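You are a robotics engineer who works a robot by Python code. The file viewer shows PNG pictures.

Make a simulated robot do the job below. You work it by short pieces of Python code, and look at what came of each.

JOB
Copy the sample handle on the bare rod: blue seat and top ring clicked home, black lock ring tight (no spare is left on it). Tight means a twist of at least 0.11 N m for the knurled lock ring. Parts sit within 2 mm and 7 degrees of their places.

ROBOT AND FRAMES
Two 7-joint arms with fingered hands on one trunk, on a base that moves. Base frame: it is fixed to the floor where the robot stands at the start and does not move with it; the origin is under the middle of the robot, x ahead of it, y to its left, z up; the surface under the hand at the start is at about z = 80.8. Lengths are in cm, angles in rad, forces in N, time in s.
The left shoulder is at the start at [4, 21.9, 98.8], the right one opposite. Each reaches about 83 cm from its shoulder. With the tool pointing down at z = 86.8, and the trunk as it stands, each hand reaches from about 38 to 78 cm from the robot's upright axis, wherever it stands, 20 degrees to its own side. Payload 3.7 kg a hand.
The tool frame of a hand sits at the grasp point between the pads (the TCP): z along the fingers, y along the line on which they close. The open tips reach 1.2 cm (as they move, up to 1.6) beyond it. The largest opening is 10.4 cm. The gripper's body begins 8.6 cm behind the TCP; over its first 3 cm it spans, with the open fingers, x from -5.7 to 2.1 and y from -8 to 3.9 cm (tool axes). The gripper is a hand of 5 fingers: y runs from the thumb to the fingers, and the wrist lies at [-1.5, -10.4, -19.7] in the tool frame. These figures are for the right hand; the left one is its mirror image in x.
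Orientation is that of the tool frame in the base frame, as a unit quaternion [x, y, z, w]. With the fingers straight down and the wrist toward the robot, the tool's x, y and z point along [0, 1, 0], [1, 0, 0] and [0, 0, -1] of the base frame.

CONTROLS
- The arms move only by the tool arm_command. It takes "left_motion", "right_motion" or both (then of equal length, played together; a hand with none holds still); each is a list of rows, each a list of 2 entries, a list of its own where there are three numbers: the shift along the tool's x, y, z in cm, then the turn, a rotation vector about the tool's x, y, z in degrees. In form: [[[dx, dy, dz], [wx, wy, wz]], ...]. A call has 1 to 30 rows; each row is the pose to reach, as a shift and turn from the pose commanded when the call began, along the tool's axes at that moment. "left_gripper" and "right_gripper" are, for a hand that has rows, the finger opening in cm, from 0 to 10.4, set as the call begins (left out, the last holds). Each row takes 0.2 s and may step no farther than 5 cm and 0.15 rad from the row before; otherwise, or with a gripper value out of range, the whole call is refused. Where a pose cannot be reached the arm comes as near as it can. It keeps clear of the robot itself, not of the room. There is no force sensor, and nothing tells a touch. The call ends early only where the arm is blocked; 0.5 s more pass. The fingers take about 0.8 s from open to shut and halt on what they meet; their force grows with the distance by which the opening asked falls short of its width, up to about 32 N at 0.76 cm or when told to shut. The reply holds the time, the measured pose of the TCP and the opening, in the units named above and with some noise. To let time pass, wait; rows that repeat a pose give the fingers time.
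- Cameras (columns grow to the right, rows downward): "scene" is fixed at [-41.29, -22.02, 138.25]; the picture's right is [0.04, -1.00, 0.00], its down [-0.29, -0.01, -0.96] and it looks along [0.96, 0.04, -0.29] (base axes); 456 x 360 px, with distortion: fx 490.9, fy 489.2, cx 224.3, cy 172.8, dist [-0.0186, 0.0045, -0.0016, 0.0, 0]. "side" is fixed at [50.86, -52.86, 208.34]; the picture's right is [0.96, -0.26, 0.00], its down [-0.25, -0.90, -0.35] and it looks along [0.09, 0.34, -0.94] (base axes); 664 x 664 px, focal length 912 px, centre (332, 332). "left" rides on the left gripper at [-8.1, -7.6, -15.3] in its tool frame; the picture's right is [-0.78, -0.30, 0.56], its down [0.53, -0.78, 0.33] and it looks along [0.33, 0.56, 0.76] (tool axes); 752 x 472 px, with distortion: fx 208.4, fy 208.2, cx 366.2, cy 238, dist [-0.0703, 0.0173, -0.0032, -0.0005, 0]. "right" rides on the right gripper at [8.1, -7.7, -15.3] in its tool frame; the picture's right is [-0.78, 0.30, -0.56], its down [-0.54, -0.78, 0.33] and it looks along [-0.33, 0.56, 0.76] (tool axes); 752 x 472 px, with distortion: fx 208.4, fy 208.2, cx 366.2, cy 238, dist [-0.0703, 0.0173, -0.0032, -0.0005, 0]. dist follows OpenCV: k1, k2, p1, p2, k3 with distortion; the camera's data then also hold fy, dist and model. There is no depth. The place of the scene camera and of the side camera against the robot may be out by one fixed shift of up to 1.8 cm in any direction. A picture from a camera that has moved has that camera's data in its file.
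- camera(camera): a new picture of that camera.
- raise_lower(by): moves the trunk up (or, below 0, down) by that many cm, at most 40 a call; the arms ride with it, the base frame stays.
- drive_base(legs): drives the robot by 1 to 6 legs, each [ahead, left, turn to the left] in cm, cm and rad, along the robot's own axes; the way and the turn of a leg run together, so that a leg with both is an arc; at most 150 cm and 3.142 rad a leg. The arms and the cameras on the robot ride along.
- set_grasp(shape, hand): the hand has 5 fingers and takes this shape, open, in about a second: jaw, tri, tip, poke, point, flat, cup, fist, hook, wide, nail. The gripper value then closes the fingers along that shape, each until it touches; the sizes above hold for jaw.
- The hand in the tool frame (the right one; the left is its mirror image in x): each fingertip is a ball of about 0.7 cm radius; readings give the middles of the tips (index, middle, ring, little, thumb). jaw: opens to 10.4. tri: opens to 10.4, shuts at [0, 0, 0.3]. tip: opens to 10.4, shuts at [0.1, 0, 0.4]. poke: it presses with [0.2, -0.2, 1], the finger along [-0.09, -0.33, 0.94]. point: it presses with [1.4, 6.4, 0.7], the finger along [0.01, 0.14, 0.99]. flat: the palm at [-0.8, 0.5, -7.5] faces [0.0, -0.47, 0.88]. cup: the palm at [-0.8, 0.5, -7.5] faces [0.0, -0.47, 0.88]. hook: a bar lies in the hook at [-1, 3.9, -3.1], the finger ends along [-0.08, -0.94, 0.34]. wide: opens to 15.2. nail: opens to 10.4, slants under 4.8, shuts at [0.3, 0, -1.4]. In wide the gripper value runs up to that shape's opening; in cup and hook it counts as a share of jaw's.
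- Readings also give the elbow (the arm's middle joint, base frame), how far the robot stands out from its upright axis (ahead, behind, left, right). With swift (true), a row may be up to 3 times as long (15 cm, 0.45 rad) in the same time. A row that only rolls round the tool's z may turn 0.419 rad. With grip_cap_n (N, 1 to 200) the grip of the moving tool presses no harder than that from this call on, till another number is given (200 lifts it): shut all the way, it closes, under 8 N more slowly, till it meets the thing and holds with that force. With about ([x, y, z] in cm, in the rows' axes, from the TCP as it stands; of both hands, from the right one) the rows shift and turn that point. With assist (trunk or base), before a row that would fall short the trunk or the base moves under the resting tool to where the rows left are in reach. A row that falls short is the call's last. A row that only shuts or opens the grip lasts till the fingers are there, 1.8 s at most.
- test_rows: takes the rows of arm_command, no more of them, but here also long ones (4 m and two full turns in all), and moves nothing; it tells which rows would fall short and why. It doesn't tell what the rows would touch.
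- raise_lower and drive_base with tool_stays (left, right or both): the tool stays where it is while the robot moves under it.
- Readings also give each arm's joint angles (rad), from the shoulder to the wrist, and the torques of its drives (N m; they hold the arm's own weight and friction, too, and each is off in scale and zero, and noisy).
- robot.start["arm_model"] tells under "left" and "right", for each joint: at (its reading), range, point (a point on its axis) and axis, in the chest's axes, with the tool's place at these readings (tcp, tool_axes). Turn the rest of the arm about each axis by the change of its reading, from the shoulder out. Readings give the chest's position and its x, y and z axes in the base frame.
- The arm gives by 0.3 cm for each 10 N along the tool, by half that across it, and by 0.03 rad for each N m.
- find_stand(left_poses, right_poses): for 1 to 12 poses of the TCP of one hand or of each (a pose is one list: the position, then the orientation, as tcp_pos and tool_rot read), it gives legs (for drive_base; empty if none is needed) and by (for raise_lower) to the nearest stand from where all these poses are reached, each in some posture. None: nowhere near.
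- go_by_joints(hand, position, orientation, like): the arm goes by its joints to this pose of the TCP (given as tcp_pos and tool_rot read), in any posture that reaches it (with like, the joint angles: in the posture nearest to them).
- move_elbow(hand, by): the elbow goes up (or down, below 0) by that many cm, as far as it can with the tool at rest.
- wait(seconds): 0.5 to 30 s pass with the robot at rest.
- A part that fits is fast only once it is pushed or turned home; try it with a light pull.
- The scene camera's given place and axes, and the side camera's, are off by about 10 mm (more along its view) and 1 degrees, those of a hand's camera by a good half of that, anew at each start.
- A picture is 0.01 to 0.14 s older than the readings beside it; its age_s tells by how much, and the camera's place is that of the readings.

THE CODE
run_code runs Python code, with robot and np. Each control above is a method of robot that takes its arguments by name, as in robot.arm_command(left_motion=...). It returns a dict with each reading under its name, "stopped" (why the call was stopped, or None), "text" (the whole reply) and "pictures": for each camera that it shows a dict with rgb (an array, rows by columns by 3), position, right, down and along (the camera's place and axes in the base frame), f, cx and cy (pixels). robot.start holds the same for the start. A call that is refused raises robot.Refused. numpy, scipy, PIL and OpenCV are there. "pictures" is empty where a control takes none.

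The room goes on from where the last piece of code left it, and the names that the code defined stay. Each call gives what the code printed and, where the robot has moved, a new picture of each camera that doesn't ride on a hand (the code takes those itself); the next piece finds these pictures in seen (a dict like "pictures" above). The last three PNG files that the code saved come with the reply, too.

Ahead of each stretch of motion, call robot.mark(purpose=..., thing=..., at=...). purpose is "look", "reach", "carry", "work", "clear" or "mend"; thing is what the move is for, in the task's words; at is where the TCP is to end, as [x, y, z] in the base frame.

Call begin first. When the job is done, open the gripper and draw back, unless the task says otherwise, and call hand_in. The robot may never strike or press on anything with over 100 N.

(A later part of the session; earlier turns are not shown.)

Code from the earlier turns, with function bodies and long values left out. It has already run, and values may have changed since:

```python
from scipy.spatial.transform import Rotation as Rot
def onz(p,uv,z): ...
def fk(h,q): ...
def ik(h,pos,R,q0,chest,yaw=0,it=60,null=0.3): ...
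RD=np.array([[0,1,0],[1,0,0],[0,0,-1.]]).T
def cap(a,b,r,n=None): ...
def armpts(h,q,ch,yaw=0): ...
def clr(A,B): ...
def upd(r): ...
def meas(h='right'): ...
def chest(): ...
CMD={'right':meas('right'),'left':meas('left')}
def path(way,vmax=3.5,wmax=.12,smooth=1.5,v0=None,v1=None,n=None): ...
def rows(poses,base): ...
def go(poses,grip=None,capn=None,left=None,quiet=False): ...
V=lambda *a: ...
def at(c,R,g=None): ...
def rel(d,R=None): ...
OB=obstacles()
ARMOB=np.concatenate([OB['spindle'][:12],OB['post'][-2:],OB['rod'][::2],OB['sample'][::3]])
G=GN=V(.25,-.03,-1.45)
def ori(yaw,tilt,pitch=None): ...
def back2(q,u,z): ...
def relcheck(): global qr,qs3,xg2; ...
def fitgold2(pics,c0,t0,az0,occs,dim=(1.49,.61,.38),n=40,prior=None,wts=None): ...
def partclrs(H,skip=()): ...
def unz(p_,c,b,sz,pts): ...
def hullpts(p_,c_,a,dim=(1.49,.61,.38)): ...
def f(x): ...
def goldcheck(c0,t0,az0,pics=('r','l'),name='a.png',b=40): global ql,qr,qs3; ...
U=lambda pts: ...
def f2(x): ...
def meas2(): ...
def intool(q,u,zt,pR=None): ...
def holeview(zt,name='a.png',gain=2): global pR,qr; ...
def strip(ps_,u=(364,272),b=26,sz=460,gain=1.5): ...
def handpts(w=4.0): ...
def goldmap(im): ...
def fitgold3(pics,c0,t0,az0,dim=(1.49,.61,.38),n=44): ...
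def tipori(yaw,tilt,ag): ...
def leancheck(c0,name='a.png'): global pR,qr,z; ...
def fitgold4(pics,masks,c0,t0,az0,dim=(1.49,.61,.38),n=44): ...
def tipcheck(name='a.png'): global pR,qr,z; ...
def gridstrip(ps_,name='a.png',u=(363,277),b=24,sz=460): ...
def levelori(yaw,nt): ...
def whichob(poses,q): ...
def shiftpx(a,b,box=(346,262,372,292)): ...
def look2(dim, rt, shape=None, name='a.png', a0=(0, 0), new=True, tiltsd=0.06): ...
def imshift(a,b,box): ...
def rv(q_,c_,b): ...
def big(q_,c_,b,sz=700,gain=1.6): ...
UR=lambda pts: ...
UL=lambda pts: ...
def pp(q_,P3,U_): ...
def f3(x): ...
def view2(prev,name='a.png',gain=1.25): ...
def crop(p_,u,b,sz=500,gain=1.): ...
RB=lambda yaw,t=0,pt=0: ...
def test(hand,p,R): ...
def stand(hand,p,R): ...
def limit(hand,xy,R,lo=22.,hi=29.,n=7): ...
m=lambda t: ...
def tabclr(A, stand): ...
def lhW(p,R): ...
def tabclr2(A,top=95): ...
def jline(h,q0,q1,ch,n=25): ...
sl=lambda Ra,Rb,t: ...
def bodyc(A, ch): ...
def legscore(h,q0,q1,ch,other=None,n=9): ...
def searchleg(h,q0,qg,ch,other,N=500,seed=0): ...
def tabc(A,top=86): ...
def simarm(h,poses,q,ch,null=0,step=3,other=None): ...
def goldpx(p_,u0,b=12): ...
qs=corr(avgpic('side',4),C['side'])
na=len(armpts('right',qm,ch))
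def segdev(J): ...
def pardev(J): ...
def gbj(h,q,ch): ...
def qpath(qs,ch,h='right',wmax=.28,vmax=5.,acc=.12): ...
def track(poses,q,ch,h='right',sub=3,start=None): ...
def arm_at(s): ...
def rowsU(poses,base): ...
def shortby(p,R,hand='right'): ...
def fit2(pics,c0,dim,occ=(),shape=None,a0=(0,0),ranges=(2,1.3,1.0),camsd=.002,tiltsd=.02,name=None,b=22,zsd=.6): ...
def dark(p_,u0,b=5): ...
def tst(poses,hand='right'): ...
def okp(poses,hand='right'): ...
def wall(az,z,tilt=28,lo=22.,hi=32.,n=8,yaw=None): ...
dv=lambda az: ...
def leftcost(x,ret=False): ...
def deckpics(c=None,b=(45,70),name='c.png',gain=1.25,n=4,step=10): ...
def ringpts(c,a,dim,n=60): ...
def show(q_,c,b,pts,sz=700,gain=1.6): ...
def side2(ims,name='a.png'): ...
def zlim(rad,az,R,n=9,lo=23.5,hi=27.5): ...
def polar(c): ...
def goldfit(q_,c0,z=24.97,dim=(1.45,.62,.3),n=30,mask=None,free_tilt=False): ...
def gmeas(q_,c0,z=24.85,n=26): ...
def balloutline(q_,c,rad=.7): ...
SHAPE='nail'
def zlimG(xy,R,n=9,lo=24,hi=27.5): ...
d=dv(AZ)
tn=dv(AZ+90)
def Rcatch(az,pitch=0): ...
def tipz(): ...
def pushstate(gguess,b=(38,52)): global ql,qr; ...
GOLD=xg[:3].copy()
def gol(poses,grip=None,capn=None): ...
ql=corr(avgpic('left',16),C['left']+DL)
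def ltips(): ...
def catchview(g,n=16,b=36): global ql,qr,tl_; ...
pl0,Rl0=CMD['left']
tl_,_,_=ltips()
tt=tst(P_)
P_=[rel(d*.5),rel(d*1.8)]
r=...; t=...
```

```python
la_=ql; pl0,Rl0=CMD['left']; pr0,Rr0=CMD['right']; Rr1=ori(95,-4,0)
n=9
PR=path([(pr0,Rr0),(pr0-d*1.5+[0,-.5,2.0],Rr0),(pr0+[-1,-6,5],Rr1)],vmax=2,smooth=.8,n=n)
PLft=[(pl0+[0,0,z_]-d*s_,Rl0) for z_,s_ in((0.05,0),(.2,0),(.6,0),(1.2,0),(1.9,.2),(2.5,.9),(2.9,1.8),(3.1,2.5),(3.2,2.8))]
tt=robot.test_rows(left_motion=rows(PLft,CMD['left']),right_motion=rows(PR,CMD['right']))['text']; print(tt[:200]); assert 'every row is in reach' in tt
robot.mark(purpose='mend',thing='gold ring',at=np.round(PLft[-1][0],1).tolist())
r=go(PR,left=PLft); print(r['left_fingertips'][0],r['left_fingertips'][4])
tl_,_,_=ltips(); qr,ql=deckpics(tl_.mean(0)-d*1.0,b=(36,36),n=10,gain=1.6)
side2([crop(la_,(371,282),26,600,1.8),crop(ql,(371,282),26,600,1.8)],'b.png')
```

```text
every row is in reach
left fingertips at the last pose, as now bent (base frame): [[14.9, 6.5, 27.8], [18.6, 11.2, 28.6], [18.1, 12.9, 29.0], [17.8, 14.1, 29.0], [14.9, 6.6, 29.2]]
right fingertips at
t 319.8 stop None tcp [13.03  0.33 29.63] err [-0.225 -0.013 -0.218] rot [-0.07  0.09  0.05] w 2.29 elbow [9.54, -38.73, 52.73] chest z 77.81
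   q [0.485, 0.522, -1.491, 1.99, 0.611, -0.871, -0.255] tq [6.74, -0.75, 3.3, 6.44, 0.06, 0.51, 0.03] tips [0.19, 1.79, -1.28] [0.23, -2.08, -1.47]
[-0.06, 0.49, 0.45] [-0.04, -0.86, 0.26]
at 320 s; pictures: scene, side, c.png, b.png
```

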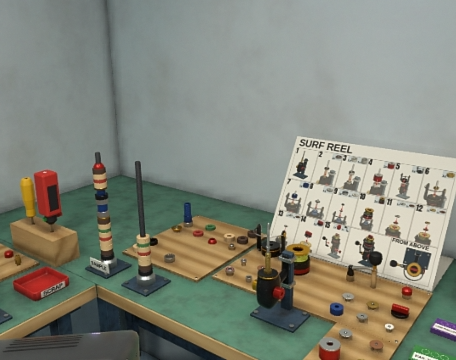

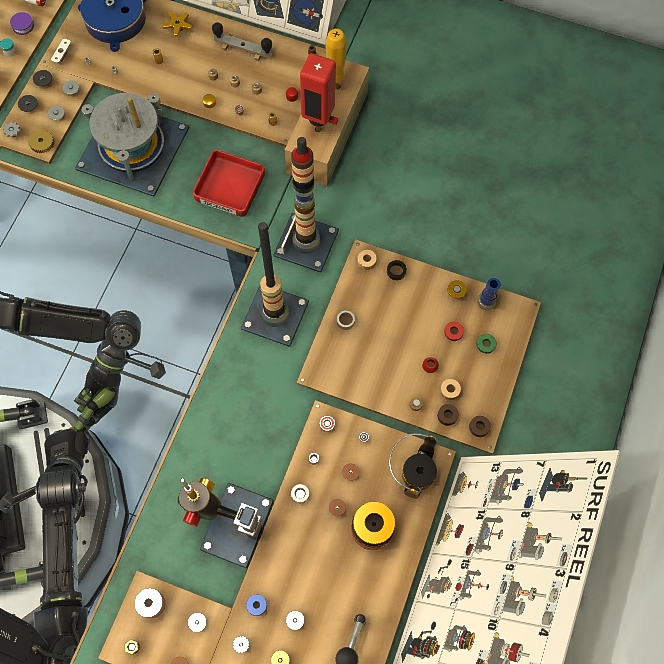

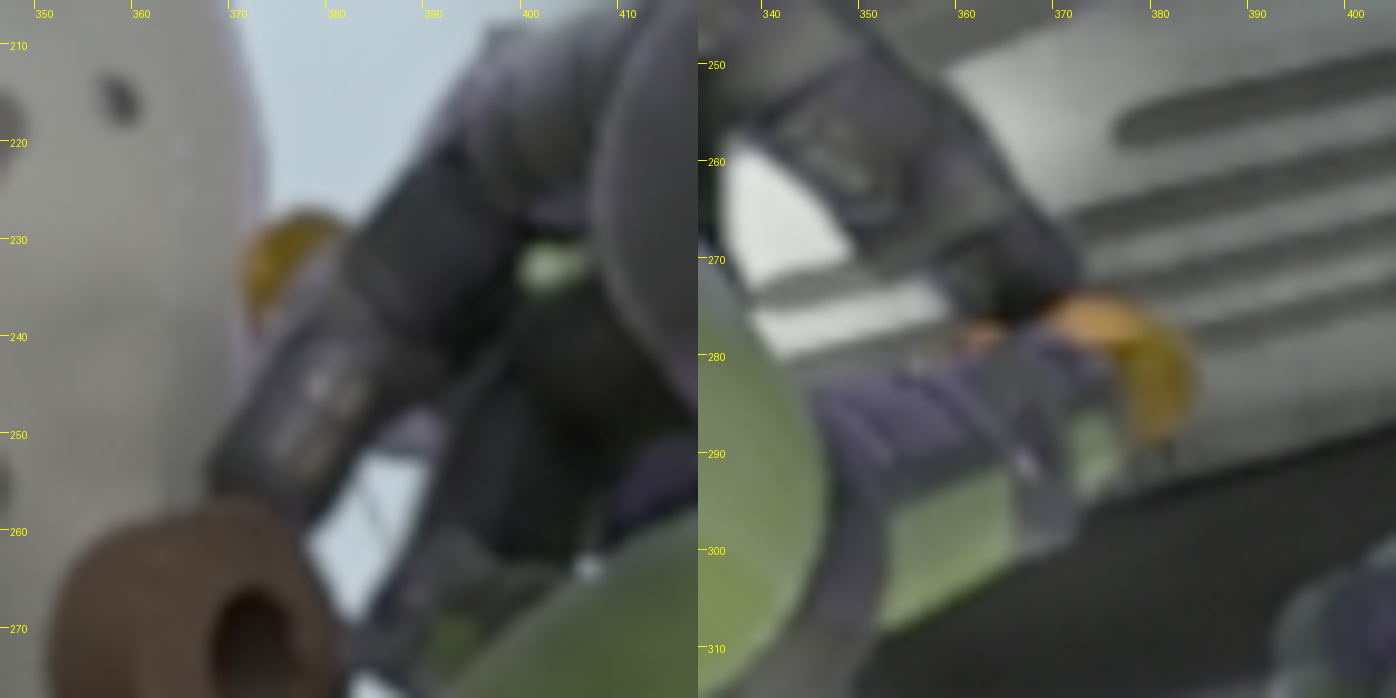

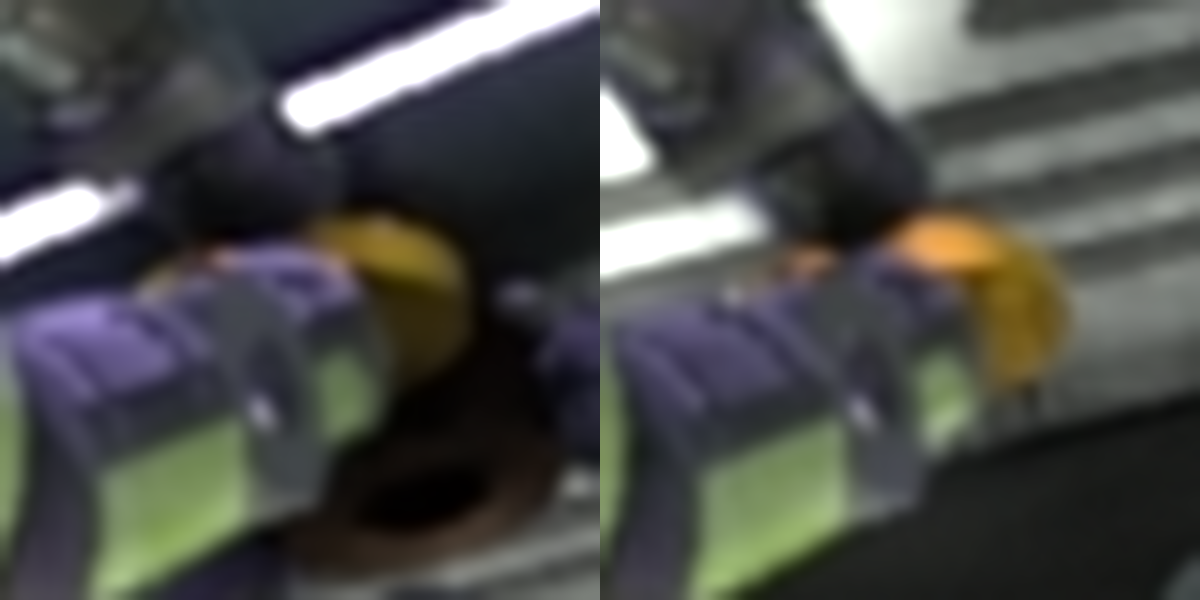

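```python
GLT=V(.33,-.19,1.48); GLN=V(0,.99,.14)
for u in ((298,381),(357,241),(540,302),(493,452),(316,401),(345,319)): print(u,np.round(onz(qs,u,80.8)[0],1))
ch=chest(); qL=np.array(r['left_joint angles']); qR=np.array(r['right_joint angles'])
AL_=jline('left',qL,qL,ch,2)[-1][1]; AR_=jline('right',qR,qR,ch,2)[-1][1]
print('left',[round(tabc(AL_+[0,0,dz,0],82),1) for dz in(0,10,20,25,30,35)],'right',[round(tabc(AR_+[0,0,dz,0],82),1) for dz in(0,10,20,25,30,35)])
def Rlay(Y,fw,roll=0):  # tool down with fingers toward azimuth Y, tips swung forward by fw
    return Rot.from_euler('z',Y,degrees=True).as_matrix()@Rot.from_euler('y',-fw,degrees=True).as_matrix()@RD@Rot.from_euler('y',roll,degrees=True).as_matrix()
chT=V(16.9,-2.9,112.5)
for Y in(-30,-15,0):
  for fw in(25,35):
    R=Rlay(Y,fw,0); n_=R@GLN; dn=V(0,0,-1.)+n_*n_[2]; dn/=np.linalg.norm(dn); edge=R@GLT+dn*1.48-n_*.2*np.sign(n_[2])
    p=V(68,-11.5,81.0)-edge; q,e,mg,el=ik('left',p,R,[1.1,.5,-1.3,1.6,1.2,-.7,.4],chT,null=.1); A=armpts('left',q,chT); Hh=lhW(p,R)
    print(Y,fw,'ring slope %.0f'%np.degrees(np.arccos(abs(n_[2]))),np.round(p,1),np.round(q,2),'e %.1f'%e,np.round(el),{k:(round(clr(A,OB[k]),1),round(clr(Hh[14:],OB[k]),1)) for k in('rod','spindle','post','sample')},'lowest arm %.1f'%(A[:,2]-A[:,3]).min())
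```

```text
(298, 381) [ 57.7 -11.6  80.8]
(357, 241) [72.1  8.2 80.8]
(540, 302) [96.2 -8.7 80.8]
(493, 452) [ 82.  -28.9  80.8]
(316, 401) [ 59.5 -15.2  80.8]
(345, 319) [66.9 -3.9 80.8]
left [19.9, 16.2, 11.1, 7.5, 4.1, 2.5] right [15.1, 7.8, 2.8, 2.7, 2.8, 4.3]
-30 25 ring slope 73 [ 67.2 -11.4  83.9] [ 0.86  0.3  -1.27  1.82  0.08 -1.05  0.98] e 0.0 [44. 27. 93.] {'rod': (np.float64(-1.6), np.float64(-1.3)), 'spindle': (np.float64(20.1), np.float64(13.3)), 'post': (np.float64(22.8), np.float64(15.6)), 'sample': (np.float64(8.1), np.float64(10.7))} lowest arm 85.9
-30 35 ring slope 63 [ 66.8 -11.2  83.7] [ 0.66  0.32 -1.18  1.85 -0.2  -0.9   0.99] e 0.0 [40. 27. 89.] {'rod': (np.float64(0.5), np.float64(-1.3)), 'spindle': (np.float64(19.7), np.float64(12.7)), 'post': (np.float64(23.2), np.float64(16.1)), 'sample': (np.float64(10.2), np.float64(10.7))} lowest arm 81.9
-15 25 ring slope 73 [ 67.2 -11.6  83.9] [ 0.83  0.17 -1.29  1.78 -0.11 -1.33  1.16] e 0.0 [44. 23. 92.] {'rod': (np.float64(1.9), np.float64(2.5)), 'spindle': (np.float64(15.4), np.float64(10.3)), 'post': (np.float64(18.3), np.float64(11.4)), 'sample': (np.float64(10.4), np.float64(13.5))} lowest arm 84.8
-15 35 ring slope 63 [ 66.8 -11.5  83.7] [ 0.65  0.18 -1.22  1.81 -0.42 -1.21  1.15] e 0.0 [40. 23. 88.] {'rod': (np.float64(4.0), np.float64(2.5)), 'spindle': (np.float64(14.3), np.float64(8.6)), 'post': (np.float64(18.1), np.float64(11.1)), 'sample': (np.float64(13.4), np.float64(13.3))} lowest arm 80.8
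0 25 ring slope 73 [ 67.3 -11.8  83.9] [ 0.8   0.02 -1.28  1.67 -0.26 -1.57  1.27] e 0.0 [44. 18. 91.] {'rod': (np.float64(3.6), np.float64(5.8)), 'spindle': (np.float64(11.0), np.float64(9.3)), 'post': (np.float64(13.6), np.float64(8.2)), 'sample': (np.float64(12.1), np.float64(14.9))} lowest arm 83.9
0 35 ring slope 63 [ 66.8 -11.8  83.7] [ 0.61  0.   -1.22  1.69 -0.6  -1.46  1.22] e 0.0 [40. 17. 87.] {'rod': (np.float64(6.7), np.float64(5.6)), 'spindle': (np.float64(9.0), np.float64(6.6)), 'post': (np.float64(12.7), np.float64(6.8)), 'sample': (np.float64(15.7), np.float64(14.9))} lowest arm 80.0
at 320 s; pictures: none, as the robot has not moved
```

```python
robot.mark(purpose='mend',thing='gold ring',at=[66.8,-11.5,83.5])
r=upd(robot.raise_lower(by=34.7)); print(r['stopped'],r['clock'],r['chest position'],r['left_tcp_pos'],r['right_tcp_pos'],r['left_fingertips'][0],r['left_fingertips'][4],r['right_fingertips'][0],r['right_fingertips'][4])
CMD['right']=meas('right'); CMD['left']=meas('left'); ch=chest(); qL=np.array(r['left_joint angles']); qR=np.array(r['right_joint angles'])
DX=V(24.75,0,0)
RLp=Rlay(-5,35); pLp=V(57,-10,98)-DX; RRp=ori(15,0,0); pRp=V(62,-22,110)-DX
pl0,Rl0=CMD['left']; pr0,Rr0=CMD['right']
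WL=[(pl0,Rl0),(V(22,12,66),sl(Rl0,RLp,.35)),(V(30,8,79),sl(Rl0,RLp,.7)),(V(33,0,92),sl(Rl0,RLp,.92)),(pLp,RLp)]
WR=[(pr0,Rr0),(V(22,-6,74),sl(Rr0,RRp,.35)),(V(31,-12,91),sl(Rr0,RRp,.7)),(V(36,-19,105),sl(Rr0,RRp,.92)),(pRp,RRp)]
n=max(len(path(WL,vmax=4,wmax=.135,smooth=3)),len(path(WR,vmax=4,smooth=3))); PLft=path(WL,vmax=4,wmax=.135,smooth=3,n=n); PR=path(WR,vmax=4,smooth=3,n=n); print(n)
qL2,AL=simarm('left',PLft,qL,ch,step=2); qR2,AR_=simarm('right',PR,qR,ch,step=2)
print('between',[round(float(clr(a,b)),1) for a,b in zip(AL[::2],AR_[::2])])
print('on driving',[(round(tabc(AL[-1]+[dx,0,0,0],82),1),round(tabc(AR_[-1]+[dx,0,0,0],82),1)) for dx in(0,6,12,18,24.8)])
qr,ql=deckpics(meas('left')[0],b=(36,36),n=3,gain=1.3); side2([crop(qr,(370,272),26,600,1.3),crop(ql,(371,282),26,600,1.3)],'c.png')
```

```text
None 324.5 [-7.67, -2.87, 112.33] [15.23, 6.84, 62.75] [12.93, 0.11, 64.37] [-0.06, 0.49, 0.45] [-0.04, -0.86, 0.26] [0.19, 1.79, -1.28] [0.23, -2.08, -1.47]
22
0 [16.  7. 63.] q [ 0.14  0.36 -0.45  1.32  1.17 -1.79  1.03] e 0.0 el [ 2. 29. 83.] clear 2.4
2 [17.  8. 64.] q [ 0.13  0.41 -0.46  1.47  1.1  -1.75  1.04] e 0.0 el [ 2. 31. 83.] clear 2.4
4 [19. 10. 65.] q [ 0.12  0.48 -0.46  1.66  0.98 -1.67  1.03] e 0.0 el [ 1. 33. 84.] clear 3.0
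6 [22. 11. 66.] q [ 0.09  0.55 -0.47  1.84  0.84 -1.59  1.03] e 0.0 el [ 1. 35. 85.] clear 4.3
8 [24. 11. 69.] q [ 0.11  0.58 -0.51  2.03  0.67 -1.57  1.07] e 0.0 el [ 1. 36. 86.] clear 5.6
10 [27. 10. 74.] q [ 0.17  0.57 -0.58  2.19  0.46 -1.59  1.1 ] e 0.0 el [ 2. 35. 86.] clear 5.0
12 [29.  8. 78.] q [ 0.24  0.54 -0.68  2.31  0.23 -1.61  1.1 ] e 0.0 el [ 4. 34. 86.] clear 4.5
14 [31.  5. 84.] q [ 0.37  0.44 -0.83  2.39 -0.01 -1.72  1.06] e 0.0 el [ 8. 31. 86.] clear 4.8
16 [33.  1. 91.] q [ 0.53  0.3  -1.    2.41 -0.25 -1.81  0.99] e 0.0 el [13. 27. 86.] clear 5.7
18 [33. -5. 95.] q [ 0.67  0.1  -1.14  2.32 -0.41 -1.91  0.94] e 0.0 el [17. 20. 88.] clear 8.9
20 [32. -9. 98.] q [ 0.74 -0.03 -1.21  2.23 -0.48 -1.95  0.92] e 0.0 el [18. 16. 90.] clear 11.6
21 [ 32. -10.  98.] q [ 0.75 -0.05 -1.22  2.22 -0.49 -1.95  0.92] e 0.0 el [18. 15. 90.] clear 12.1
0 [13. -0. 65.] q [ 0.51  0.54 -1.49  2.01  0.63 -0.87 -0.23] e 0.0 el [ 10. -39.  88.] clear 2.2
2 [15. -2. 67.] q [ 0.51  0.59 -1.42  2.08  0.61 -0.91 -0.14] e 0.0 el [ 10. -41.  89.] clear 1.8
4 [19. -4. 71.] q [ 0.52  0.66 -1.31  2.17  0.61 -0.98  0.01] e 0.0 el [ 10. -43.  90.] clear 1.4
6 [22. -6. 75.] q [ 0.55  0.71 -1.2   2.25  0.62 -1.08  0.18] e 0.0 el [ 10. -44.  91.] clear 1.3
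8 [25. -8. 80.] q [ 0.63  0.74 -1.08  2.32  0.7  -1.22  0.32] e 0.0 el [ 11. -45.  93.] clear 1.5
10 [ 28. -10.  85.] q [ 0.74  0.74 -0.97  2.35  0.81 -1.37  0.46] e 0.0 el [ 14. -45.  95.] clear 2.6
12 [ 31. -12.  91.] q [ 0.87  0.74 -0.86  2.34  0.92 -1.51  0.58] e 0.0 el [ 16. -45.  98.] clear 4.7
14 [ 33. -15.  96.] q [ 1.    0.75 -0.76  2.29  1.04 -1.63  0.64] e 0.0 el [ 17. -45. 101.] clear 7.6
16 [ 35. -17. 102.] q [ 1.14  0.75 -0.69  2.2   1.14 -1.75  0.68] e 0.0 el [ 19. -45. 104.] clear 6.9
18 [ 36. -20. 107.] q [ 1.27  0.75 -0.65  2.1   1.2  -1.85  0.71] e 0.0 el [ 20. -45. 107.] clear 9.0
20 [ 37. -22. 109.] q [ 1.34  0.74 -0.64  2.03  1.22 -1.91  0.71] e 0.0 el [ 20. -45. 109.] clear 10.0
21 [ 37. -22. 110.] q [ 1.36  0.74 -0.63  2.02  1.22 -1.92  0.71] e 0.0 el [ 20. -45. 109.] clear 10.3
between [1.1, 1.9, 6.7, 11.5, 9.9, 9.8, 11.8, 11.4, 13.0, 13.3, 11.5]
on driving [(13.3, np.float64(10.3)), (10.1, np.float64(9.7)), (7.1, np.float64(10.9)), (4.4, np.float64(12.1)), (2.0, np.float64(8.7))]
at 325 s; pictures: scene, side, c.png
```

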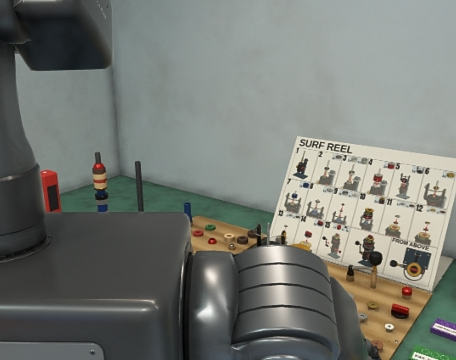

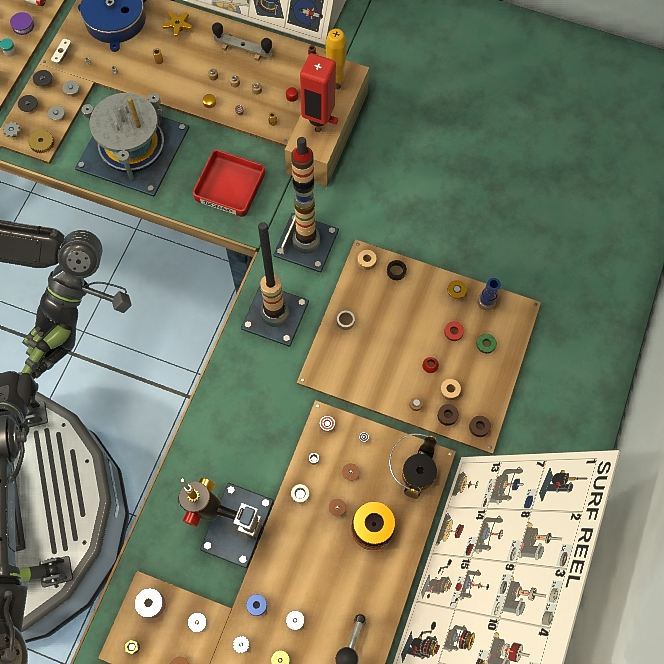

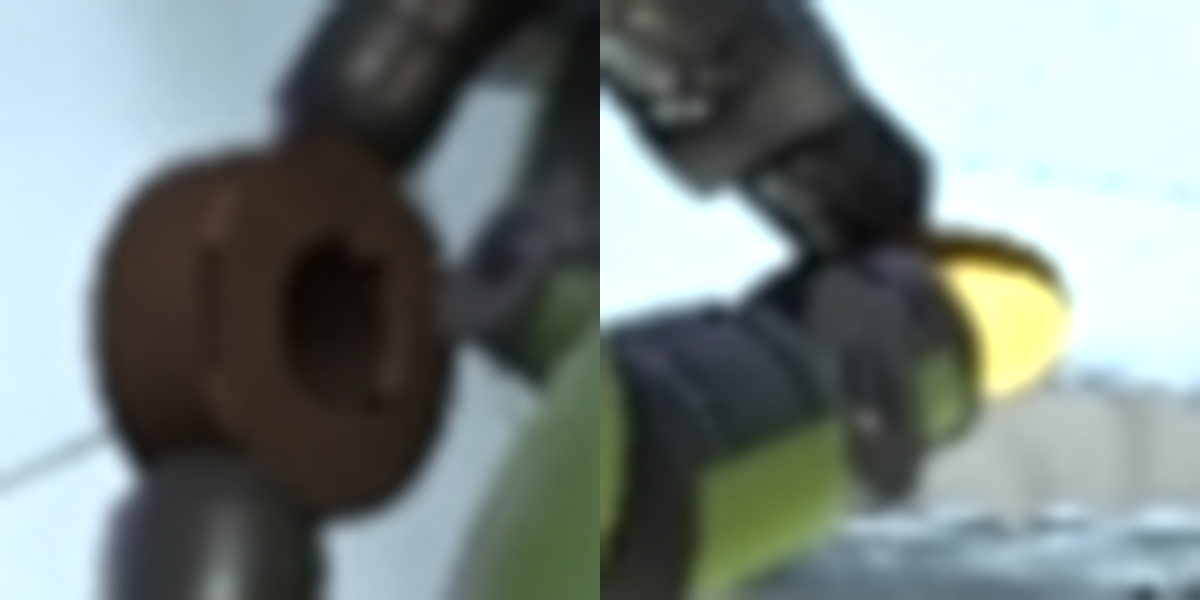

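```python
RLp=Rlay(-12,35); pLp=V(57,-6,99)-DX; RRp=ori(15,0,0); pRp=V(62,-22,108)-DX
WL=[(pl0,Rl0),(V(22,13,66),sl(Rl0,RLp,.35)),(V(30,9,79),sl(Rl0,RLp,.7)),(V(33,2,92),sl(Rl0,RLp,.92)),(pLp,RLp)]
WR=[(pr0,Rr0),(V(21,-5,74),sl(Rr0,RRp,.3)),(V(31,-11,91),sl(Rr0,RRp,.7)),(V(36,-18,103),sl(Rr0,RRp,.92)),(pRp,RRp)]
n=max(len(path(WL,vmax=4,wmax=.135,smooth=3)),len(path(WR,vmax=4,smooth=3))); PLft=path(WL,vmax=4,wmax=.135,smooth=3,n=n); PR=path(WR,vmax=4,smooth=3,n=n); print(n)
qL2,AL=simarm('left',PLft,qL,ch,step=0); qR2,AR_=simarm('right',PR,qR,ch,step=0)
print(np.round(qL2,2),np.round(qR2,2),'table',min(tabc(a,82) for a in AL),min(tabc(a,82) for a in AR_),'between',[round(float(clr(a,b)),1) for a,b in zip(AL[::2],AR_[::2])])
tt=robot.test_rows(left_motion=rows(PLft,CMD['left']),right_motion=rows(PR,CMD['right']))['text']; print(tt[:200]); assert 'every row is in reach' in tt
r=go(PR,left=PLft); print('left',r['left_tcp_pos'],r['left_joint angles'],r['left_elbow'],r['left_fingertips'][0],r['left_fingertips'][4])
qr,ql=deckpics(meas('left')[0],b=(36,36),n=3,gain=1.3); side2([crop(qr,(370,272),26,600,1.),crop(ql,(371,282),26,600,1.)],'c.png')
```

```text
22
[ 0.68  0.08 -1.07  2.4  -0.35 -1.84  0.78] [ 1.29  0.76 -0.63  2.06  1.19 -1.89  0.71] table 2.0944296641582865 3.6381760375141283 between [1.1, 2.1, 7.2, 11.8, 10.6, 10.9, 13.3, 13.3, 14.5, 15.4, 14.0]
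every row is in reach
left fingertips at the last pose, as now bent (base frame): [[32.7, -6.1, 99.3], [28.9, -4.2, 103.8], [28.6, -2.5, 104.2], [28.5, -1.4, 104.6], [31.6, -5.7, 98.6]]
right fingerti
t 330.0 stop None tcp [ 37.19 -21.87 108.1 ] err [-0.06  0.13  0.1 ] rot [ 0.14  0.18 -0.05] w 2.29 elbow [18.3, -47.67, 110.35] chest z 112.81
   q [1.393, 0.848, -0.784, 2.079, 1.267, -1.773, 0.775] tq [12.25, 0.01, 4.63, -0.13, -0.44, 0.34, 0.02] tips [0.19, 1.79, -1.28] [0.23, -2.08, -1.47]
left [32.04, -5.92, 99.27] [0.658, 0.087, -1.065, 2.421, -0.37, -1.84, 0.759] [16.48, 19.87, 88.32] [-0.06, 0.49, 0.45] [-0.04, -0.86, 0.26]
at 330 s; pictures: scene, side, c.png
```

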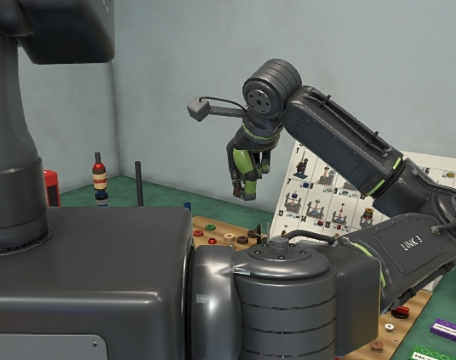

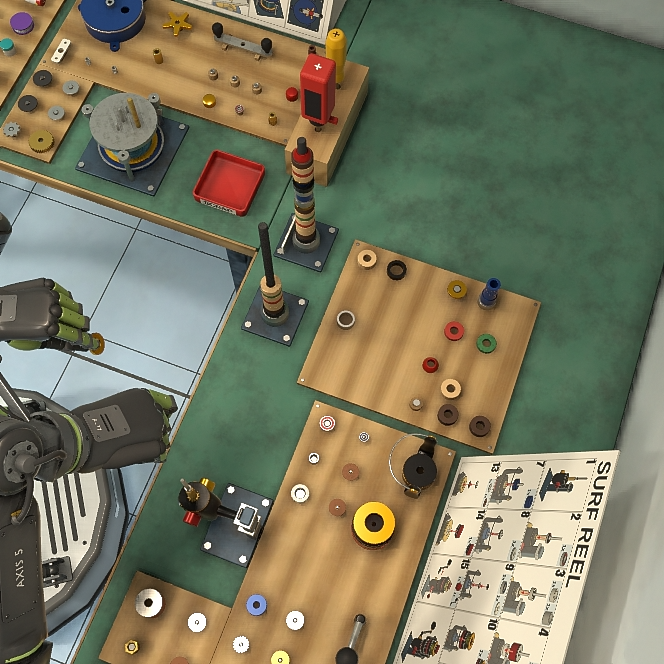

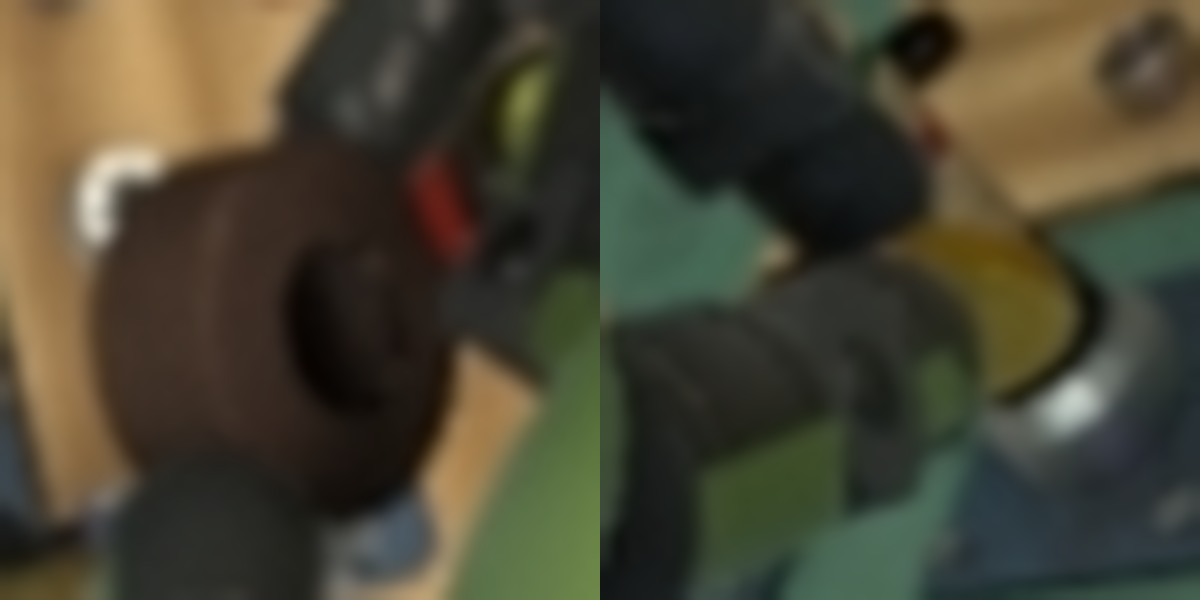

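```python
ch=chest(); qL=np.array(r['left_joint angles']); qR=np.array(r['right_joint angles']); chT=ch+DX
def nullwalk(h,p,R,q,ch,n=14,st=.13):
    out=[]; prev=None
    for i in range(n):
        p_,Rr,pts,axs=fk(h,q); J=np.r_[np.cross(axs,p_-pts).T/30,axs.T]; v=np.linalg.svd(J)[2][-1]
        if prev is None: v=v*np.sign(fk(h,q+.01*v)[2][3][2]-pts[3][2])
        elif v@prev<0: v=-v
        prev=v; q,e,mg,el=ik(h,p,R,q+st*v,ch,it=4,null=0); out.append((q,mg,el))
    return out
Rl2=Rlay(-8,42); n_=Rl2@GLN; dn=V(0,0,-1.)+n_*n_[2]; dn/=np.linalg.norm(dn); edge=Rl2@GLT+dn*1.48-n_*.2*np.sign(n_[2]); pl2=V(68.3,-11.5,81.05)-edge; print(pl2,np.degrees(np.arccos(abs(n_[2]))))
PLd=path([(pLp+DX,RLp),(pl2+[-3,1,7],Rl2),(pl2,Rl2)],vmax=3,smooth=1.5)
for q,mg,el in nullwalk('left',*CMD['left'],qL,ch)[3::2]:
    sv=dict(CMD); q2,AL=simarm('left',PLd,q,chT,step=0)
    print('L',np.round(el),np.round(q,2),'->',np.round(q2,2),np.round(fk('left',q2)[2][3]+chT),{k:round(min(clr(a,OB[k]) for a in AL),1) for k in('rod','spindle','post')},'table %.1f'%min(tabc(a[:na],82) for a in AL),'to right %.1f'%clr(AL[0],AR_[-1]+[24.75,0,0,0]))
PRd=path([(pRp+DX,RRp),at((69,-14,88),ori(30,-10,0),GN),at((69,-14,81.8),ori(30,-14,0),GN)],vmax=3.5)
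PRh=path([PRd[-1],at((69,-14,81.8),ori(10,28,0),GN),at((64,-8,108),ori(0,28,0),GN),at((56.9,-.2,111),ori(-5,28,0),GN),at((56.9,-.2,93),ori(-5,28,0),GN)],vmax=3.5)
for q,mg,el in nullwalk('right',*CMD['right'],qR,ch)[1::2]:
    q2,A1=simarm('right',PRd,q,chT,step=0); q3,A2=simarm('right',PRh,q2,chT,step=0)
    print('R',np.round(el),np.round(q,2),'->',np.round(q2,2),np.round(fk('right',q2)[2][3]+chT),np.round(q3,2),np.round(fk('right',q3)[2][3]+chT),round(min(clr(a[:na],ARMOB) for a in A1+A2),1))
```

```text
[ 66.759 -11.617  83.617] 56.05484821142452
L [22. 24. 95.] [ 0.93  0.21 -1.26  2.4  -0.19 -1.91  1.09] -> [ 0.79  0.17 -1.49  1.75 -0.56 -1.41  1.47] [44. 22. 91.] {'rod': np.float64(0.2), 'spindle': np.float64(6.5), 'post': np.float64(8.9)} table -2.2 to right 13.6
L [24. 25. 98.] [ 1.07  0.25 -1.36  2.4  -0.09 -1.93  1.25] -> [ 0.91  0.17 -1.62  1.75 -0.48 -1.47  1.58] [46. 22. 93.] {'rod': np.float64(0.2), 'spindle': np.float64(6.5), 'post': np.float64(8.9)} table -0.6 to right 13.6
L [ 25.  25. 102.] [ 1.21  0.27 -1.46  2.4   0.01 -1.93  1.41] -> [ 1.03  0.15 -1.75  1.75 -0.39 -1.53  1.7 ] [48. 22. 96.] {'rod': np.float64(0.2), 'spindle': np.float64(6.5), 'post': np.float64(8.9)} table 1.7 to right 13.6
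L [ 27.  26. 106.] [ 1.35  0.28 -1.57  2.4   0.11 -1.93  1.57] -> [ 1.15  0.12 -1.87  1.75 -0.3  -1.57  1.82] [50. 21. 99.] {'rod': np.float64(0.2), 'spindle': np.float64(6.5), 'post': np.float64(8.9)} table 3.8 to right 13.6
L [ 27.  25. 111.] [ 1.5   0.27 -1.68  2.4   0.21 -1.9   1.72] -> [ 1.26  0.08 -1.99  1.75 -0.2  -1.6   1.94] [ 51.  20. 102.] {'rod': np.float64(0.2), 'spindle': np.float64(6.5), 'post': np.float64(8.9)} table 3.7 to right 13.6
L [ 27.  25. 115.] [ 1.65  0.25 -1.79  2.4   0.3  -1.86  1.88] -> [ 1.36  0.03 -2.11  1.75 -0.09 -1.62  2.07] [ 52.  18. 105.] {'rod': np.float64(0.2), 'spindle': np.float64(6.5), 'post': np.float64(8.9)} table 3.3 to right 13.6
R [ 17. -49. 113.] [ 1.52  0.91 -0.96  2.07  1.32 -1.66  0.8 ] -> [ 1.08  0.65 -1.37  1.82  0.6  -1.18  0.65] [ 45. -43. 101.] [ 1.15  0.47 -1.34  2.27  0.56 -1.53  1.89] [ 48. -38. 101.] 1.4
R [ 16. -50. 115.] [ 1.66  0.96 -1.14  2.07  1.38 -1.56  0.82] -> [ 1.2   0.66 -1.52  1.82  0.63 -1.12  0.74] [ 46. -43. 103.] [ 1.27  0.49 -1.46  2.27  0.6  -1.46  1.98] [ 49. -38. 105.] 2.6
R [ 15. -51. 118.] [ 1.81  0.99 -1.32  2.07  1.42 -1.46  0.83] -> [ 1.32  0.66 -1.68  1.82  0.66 -1.06  0.83] [ 46. -43. 106.] [ 1.4   0.5  -1.58  2.27  0.63 -1.4   2.08] [ 49. -38. 108.] 4.0
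R [ 14. -51. 120.] [ 1.96  1.   -1.51  2.07  1.47 -1.37  0.85] -> [ 1.44  0.64 -1.83  1.82  0.68 -0.99  0.93] [ 47. -42. 109.] [ 1.52  0.49 -1.7   2.27  0.65 -1.33  2.17] [ 50. -38. 111.] 4.8
R [ 12. -51. 122.] [ 2.11  1.   -1.69  2.07  1.51 -1.29  0.85] -> [ 1.55  0.61 -1.97  1.82  0.7  -0.93  1.02] [ 48. -42. 111.] [ 1.63  0.47 -1.81  2.27  0.67 -1.26  2.26] [ 50. -38. 114.] 5.5
R [ 11. -50. 125.] [ 2.26  0.98 -1.88  2.07  1.56 -1.2   0.86] -> [ 1.64  0.57 -2.11  1.82  0.71 -0.86  1.12] [ 49. -41. 114.] [ 1.74  0.44 -1.91  2.27  0.68 -1.19  2.35] [ 50. -37. 117.] 6.1
R [ 10. -50. 127.] [ 2.41  0.95 -2.06  2.07  1.61 -1.1   0.86] -> [ 1.73  0.52 -2.22  1.82  0.71 -0.8   1.21] [ 49. -39. 116.] [ 1.83  0.41 -2.01  2.27  0.69 -1.13  2.44] [ 50. -36. 120.] 6.6
at 330 s; pictures: none, as the robot has not moved
```

```python
def lhW(p,R,w=.4):
    global SHAPE
    s_=SHAPE; SHAPE='tip'; Hh=handpts(w).copy(); SHAPE=s_; Hh[:,0]*=-1; Hh=np.r_[Hh,cap([1.5,-8,-16.6],[1.5,-10.4,-19.7],3.8)]; return np.c_[Hh[:,:3]@R.T+p,Hh[:,3]]
print('left hand to rod after the drive',[round(clr(lhW(CMD['left'][0]+DX+[dx,dy,0],CMD['left'][1]),OB['rod']),1) for dx,dy in((0,0),(1,0),(1,1))])
r=upd(robot.move_elbow(hand='left',by=20)); print(r['stopped'],r['left_elbow'],r['left_joint angles'],r['left_tcp_pos'])
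r=upd(robot.move_elbow(hand='right',by=13)); print(r['stopped'],r['right_elbow'],r['right_joint angles'],r['right_tcp_pos'])
qL=np.array(r['left_joint angles']); qR=np.array(r['right_joint angles']); ch=chest()
AL_=jline('left',qL,qL,ch,2)[-1][1]; AR_=jline('right',qR,qR,ch,2)[-1][1]
dr=[(round(tabc(AL_+[dx,0,0,0],82),1),round(tabc(AR_+[dx,0,0,0],82),1),round(clr(AR_+[dx,0,0,0],OB['poster']),1)) for dx in(0,6,12,18,22,24.8)]; print(dr)
assert min(min(t) for t in dr)>1.8
r=upd(robot.drive_base(legs=[[24.3,0,0]])); print(r['text'])
CMD['right']=meas('right'); CMD['left']=meas('left'); ch=chest()
qr,ql=deckpics(meas('left')[0]+meas('left')[1]@GLT,b=(36,36),n=6,gain=1.2)
```

```text
left hand to rod after the drive [np.float64(0.1), np.float64(-0.4), np.float64(-0.8)]
None [26.95, 25.35, 108.4] [1.44, 0.272, -1.607, 2.423, 0.18, -1.934, 1.642] [32.05, -5.97, 99.25]
None [11.78, -50.58, 123.36] [2.217, 0.997, -1.798, 2.075, 1.552, -1.241, 0.859] [37.17, -21.85, 108.08]
[(np.float64(11.6), np.float64(8.9), np.float64(42.7)), (np.float64(8.9), np.float64(8.2), np.float64(38.4)), (np.float64(7.4), np.float64(9.3), np.float64(34.2)), (np.float64(5.7), np.float64(12.8), np.float64(29.9)), (np.float64(1.9), np.float64(15.9), np.float64(27.1)), (np.float64(-0.0), np.float64(15.6), np.float64(25.1))]
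Traceback (most recent call last):
  File "code250", line 10, in <module>
    assert min(min(t) for t in dr)>1.8
           ^^^^^^^^^^^^^^^^^^^^^^^^^^^
AssertionError
at 333 s; pictures: scene, side
```

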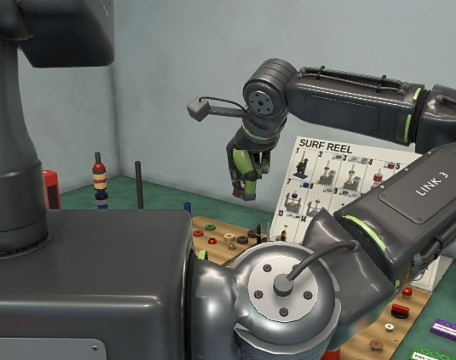

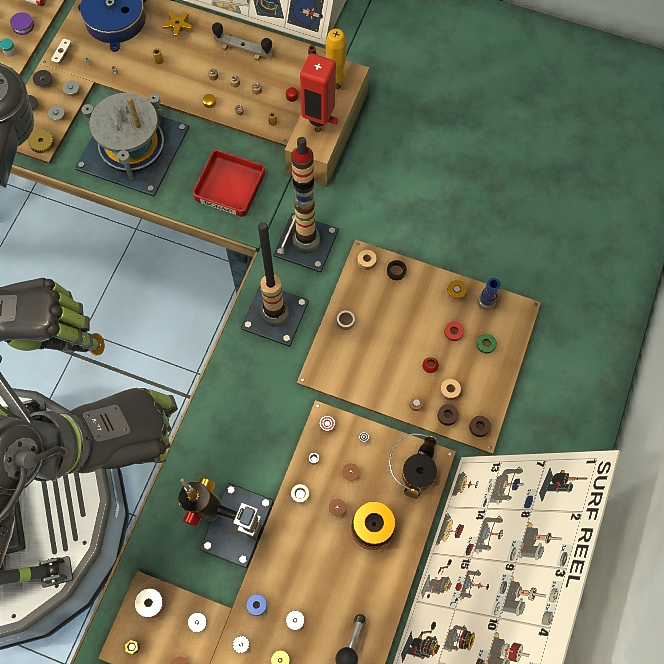

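```python
Rl2=Rlay(-10,42); n_=Rl2@GLN; dn=V(0,0,-1.)+n_*n_[2]; dn/=np.linalg.norm(dn); edge=Rl2@GLT+dn*1.48-n_*.2*np.sign(n_[2]); pl2=V(68.5,-12.2,81.05)-edge
pre=V(57.5,-11.3,92); Rpre=Rlay(-15,42)
P_=path([CMD['left'],(pre-DX,Rpre)],vmax=3); q2,AL=simarm('left',P_,qL,ch,step=2); print(tst(P_,'left'))
AL_=AL[-1]; dr=[(round(tabc(AL_+[dx,0,0,0],82),1),{k:round(float(clr(AL_+[dx,0,0,0],OB[k])),1) for k in('rod','spindle')}) for dx in(0,6,12,18,22,24.8,26)]; print(dr,clr(AL_,AR_))
PLd=path([(pre,Rpre),(pl2+[-1.5,0,3],Rl2),(pl2,Rl2)],vmax=3,smooth=1.2); q3,AL=simarm('left',PLd,q2,ch+DX,step=2)
print({k:round(float(min(clr(a,OB[k]) for a in AL)),1) for k in('rod','spindle','post','sample')},'lowest wrist/hand',min((a[:,2]-a[:,3])[:na].min() for a in AL),np.sort(AL[-1][na:,2]-AL[-1][na:,3])[:12], partclrs(AL[-1][na:]))
```

```text
0 [32. -7. 98.] q [ 1.42  0.26 -1.65  2.39  0.13 -1.91  1.66] e 0.0 el [ 27.  25. 108.] clear 11.3
2 [33. -9. 95.] q [ 1.38  0.2  -1.78  2.31 -0.03 -1.88  1.71] e 0.0 el [ 27.  23. 106.] clear 10.8
4 [ 33. -11.  93.] q [ 1.33  0.14 -1.87  2.22 -0.15 -1.85  1.75] e 0.0 el [ 27.  21. 105.] clear 8.4
5 [ 33. -11.  92.] q [ 1.32  0.13 -1.89  2.2  -0.17 -1.84  1.76] e 0.0 el [ 27.  21. 104.] clear 7.8
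every row is in reach
[(np.float64(10.6), {'rod': 24.0, 'spindle': 12.4}), (np.float64(7.7), {'rod': 18.3, 'spindle': 11.0}), (np.float64(6.1), {'rod': 12.8, 'spindle': 11.4}), (np.float64(6.2), {'rod': 7.9, 'spindle': 10.5}), (np.float64(5.7), {'rod': 5.7, 'spindle': 9.2}), (np.float64(4.3), {'rod': 4.3, 'spindle': 8.8}), (np.float64(3.9), {'rod': 3.9, 'spindle': 8.8})] 13.861150488125798
0 [ 58. -11.  91.] q [ 1.32  0.13 -1.9   2.16 -0.17 -1.82  1.77] e 0.0 el [ 52.  21. 104.] clear 3.8
2 [ 62. -12.  89.] q [ 1.29  0.13 -1.91  2.01 -0.19 -1.72  1.81] e 0.0 el [ 51.  21. 103.] clear 1.3
4 [ 66. -12.  86.] q [ 1.25  0.11 -1.93  1.83 -0.21 -1.6   1.86] e 0.0 el [ 51.  20. 102.] clear -0.8
6 [ 67. -12.  84.] q [ 1.23  0.1  -1.95  1.75 -0.24 -1.55  1.89] e 0.0 el [ 51.  20. 101.] clear -1.7
{'rod': 3.6, 'spindle': 5.9, 'post': 8.8, 'sample': 8.2} lowest wrist/hand 85.79382921359542 [81.941 82.447 82.952 83.159 83.457 83.881 83.962 83.989 84.372 84.468 84.604 84.755] {}
at 333 s; pictures: scene, side
```

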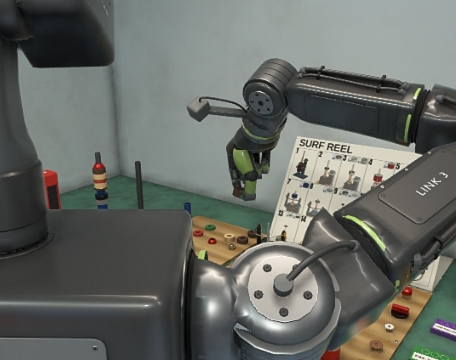

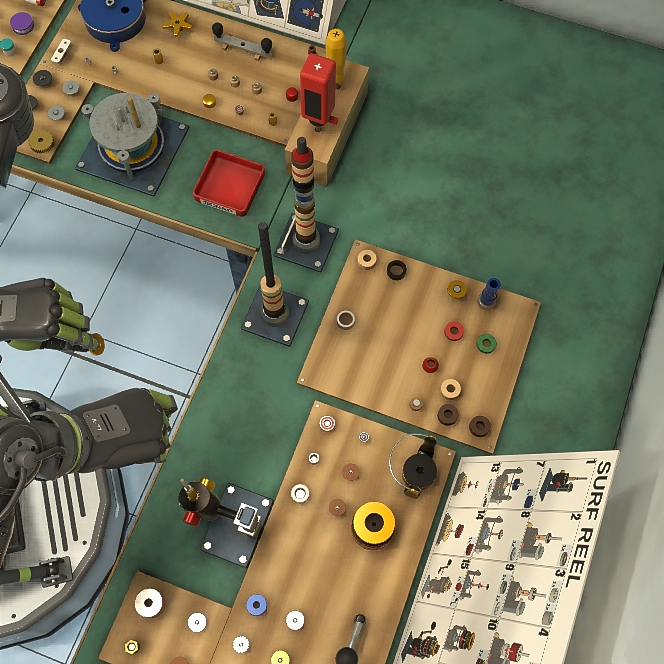

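```python
r=gol(P_)
r=upd(robot.drive_base(legs=[[24.3,0,0]])); print(r['text'])
CMD['right']=meas('right'); CMD['left']=meas('left'); ch=chest()
qr,ql=deckpics(meas('left')[0]+meas('left')[1]@GLT,b=(36,36),n=6,gain=1.2)
```

```text
t 335.0 stop None tcp [ 32.53 -11.23  92.36] err [-0.22  0.07  0.36] rot [-0.4  -0.06  0.14] w 0.0 elbow [27.18, 21.12, 104.42] chest z 112.33
   q [1.333, 0.127, -1.885, 2.222, -0.164, -1.864, 1.765] tq [11.8, -1.12, 5.46, 1.91, -1.23, -0.27, 0.02] tips [-0.2, 0.51, 0.38] [-0.03, -0.96, 0.24]
[]
clock: 336.8
left_tcp_pos: [57.19, -11.22, 92.29]
left_tool_rot: [0.739, 0.57, 0.216, 0.286]
left_gripper_width: 0.0
left_shape: tip
left_fingertips: [[-0.2, 0.51, 0.38], [0.99, -0.31, -5.74], [2.6, -0.57, -6.38], [3.6, -0.59, -6.91], [-0.03, -0.96, 0.24]]
left_joint angles: [1.333, 0.124, -1.887, 2.227, -0.166, -1.871, 1.763]
left_joint torques: [11.42, -1.62, 5.86, 2.89, -1.18, -0.32, -0.05]
left_elbow: [51.56, 21.11, 104.21]
right_tcp_pos: [61.85, -22.04, 108.02]
right_tool_rot: [0.61, 0.792, 0.0, -0.003]
right_gripper_width: 2.29
right_shape: nail
right_fingertips: [[0.19, 1.79, -1.28], [-0.83, -0.43, -4.92], [-2.49, -0.73, -5.7], [-3.59, -0.71, -6.33], [0.23, -2.08, -1.47]]
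right_joint angles: [2.224, 1.0, -1.789, 2.08, 1.559, -1.251, 0.862]
right_joint torques: [11.03, -3.92, 5.68, -0.73, -0.46, 0.24, 0.03]
right_elbow: [36.1, -51.0, 123.24]
trunk travel left (down, up): [-36.1, 11.1]
robot x, y, heading: [16.99, -2.96, 0.001]
stands out: [50.9, 36.5, 31.3, 54.6]
chest position: [17.35, -3.28, 112.31]
chest axes: [[1.0, -0.0002, -0.006], [0.0002, 1.0, 0.0014], [0.006, -0.0014, 1.0]]
at 337 s; pictures: scene, side, c.png
```

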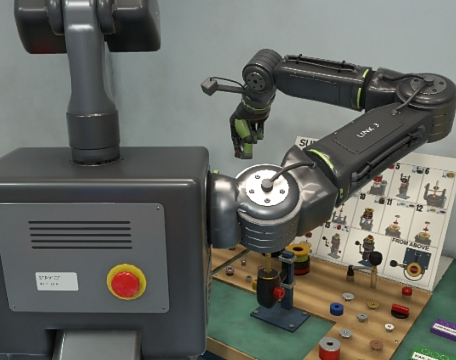

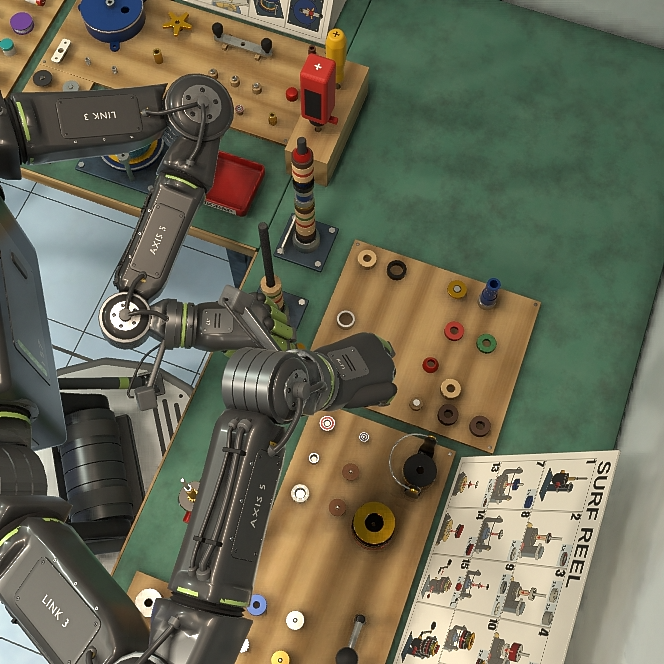

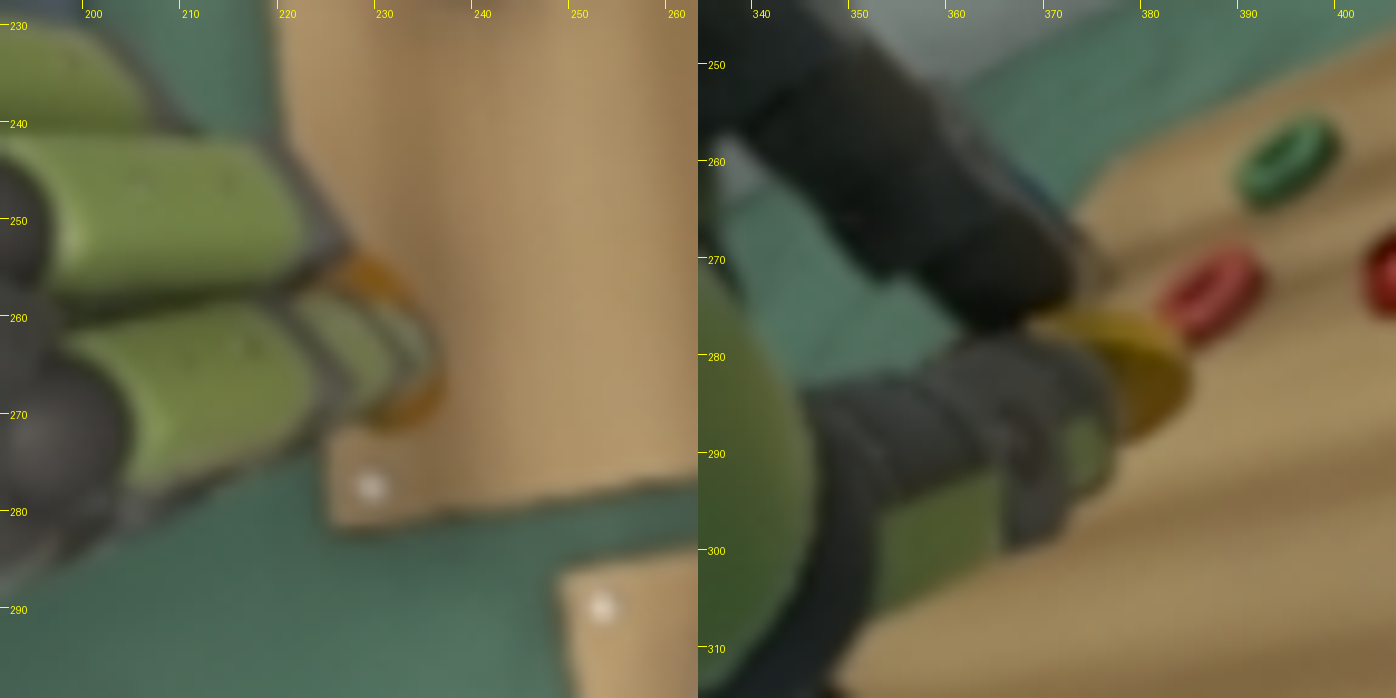

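```python
robot.mark(purpose='mend',thing='gold ring',at=np.round(pl2,1).tolist())
PLd=path([CMD['left'],(pl2+[-1.5,0,3.2],Rl2),(pl2+[0,0,.35],Rl2)],vmax=3.2,smooth=1.2,v0=.9); print(len(PLd),tst(PLd,'left'))
r=gol(PLd); p,R=meas('left'); gc_=p+R@GLT
qr,ql=deckpics(gc_,b=(30,36),n=8,gain=1.2)
t=np.array(r['left_fingertips'])[[0,4]]@R.T+p; nn=(t[0]-t[1])/np.linalg.norm(t[0]-t[1]); print(t,nn)
side2([show(q_,gc_,b_,np.r_[ringpts(gc_+nn*.2,nn,(1.47,.62,.4)),balloutline(q_,t[0]),balloutline(q_,t[1])],gain=1.2) for q_,b_ in((qr,24),(ql,32))],'b.png')
```

```text
7 every row is in reach
t 338.8 stop None tcp [ 67.08 -12.26  84.12] err [0.124 0.003 0.153] rot [ 0.2   0.07 -0.  ] w 0.0 elbow [50.91, 20.2, 100.96] chest z 112.11
   q [1.239, 0.11, -1.93, 1.773, -0.225, -1.555, 1.869] tq [13.82, -1.19, 6.11, 1.84, -1.22, -0.43, 0.02] tips [-0.2, 0.51, 0.38] [-0.03, -0.96, 0.24]
[]
[[ 67.669 -12.567  84.177]
 [ 66.529 -12.191  83.3  ]] [ 0.767 -0.253  0.59 ]
at 339 s; pictures: scene, side, c.png, a.png, b.png
```

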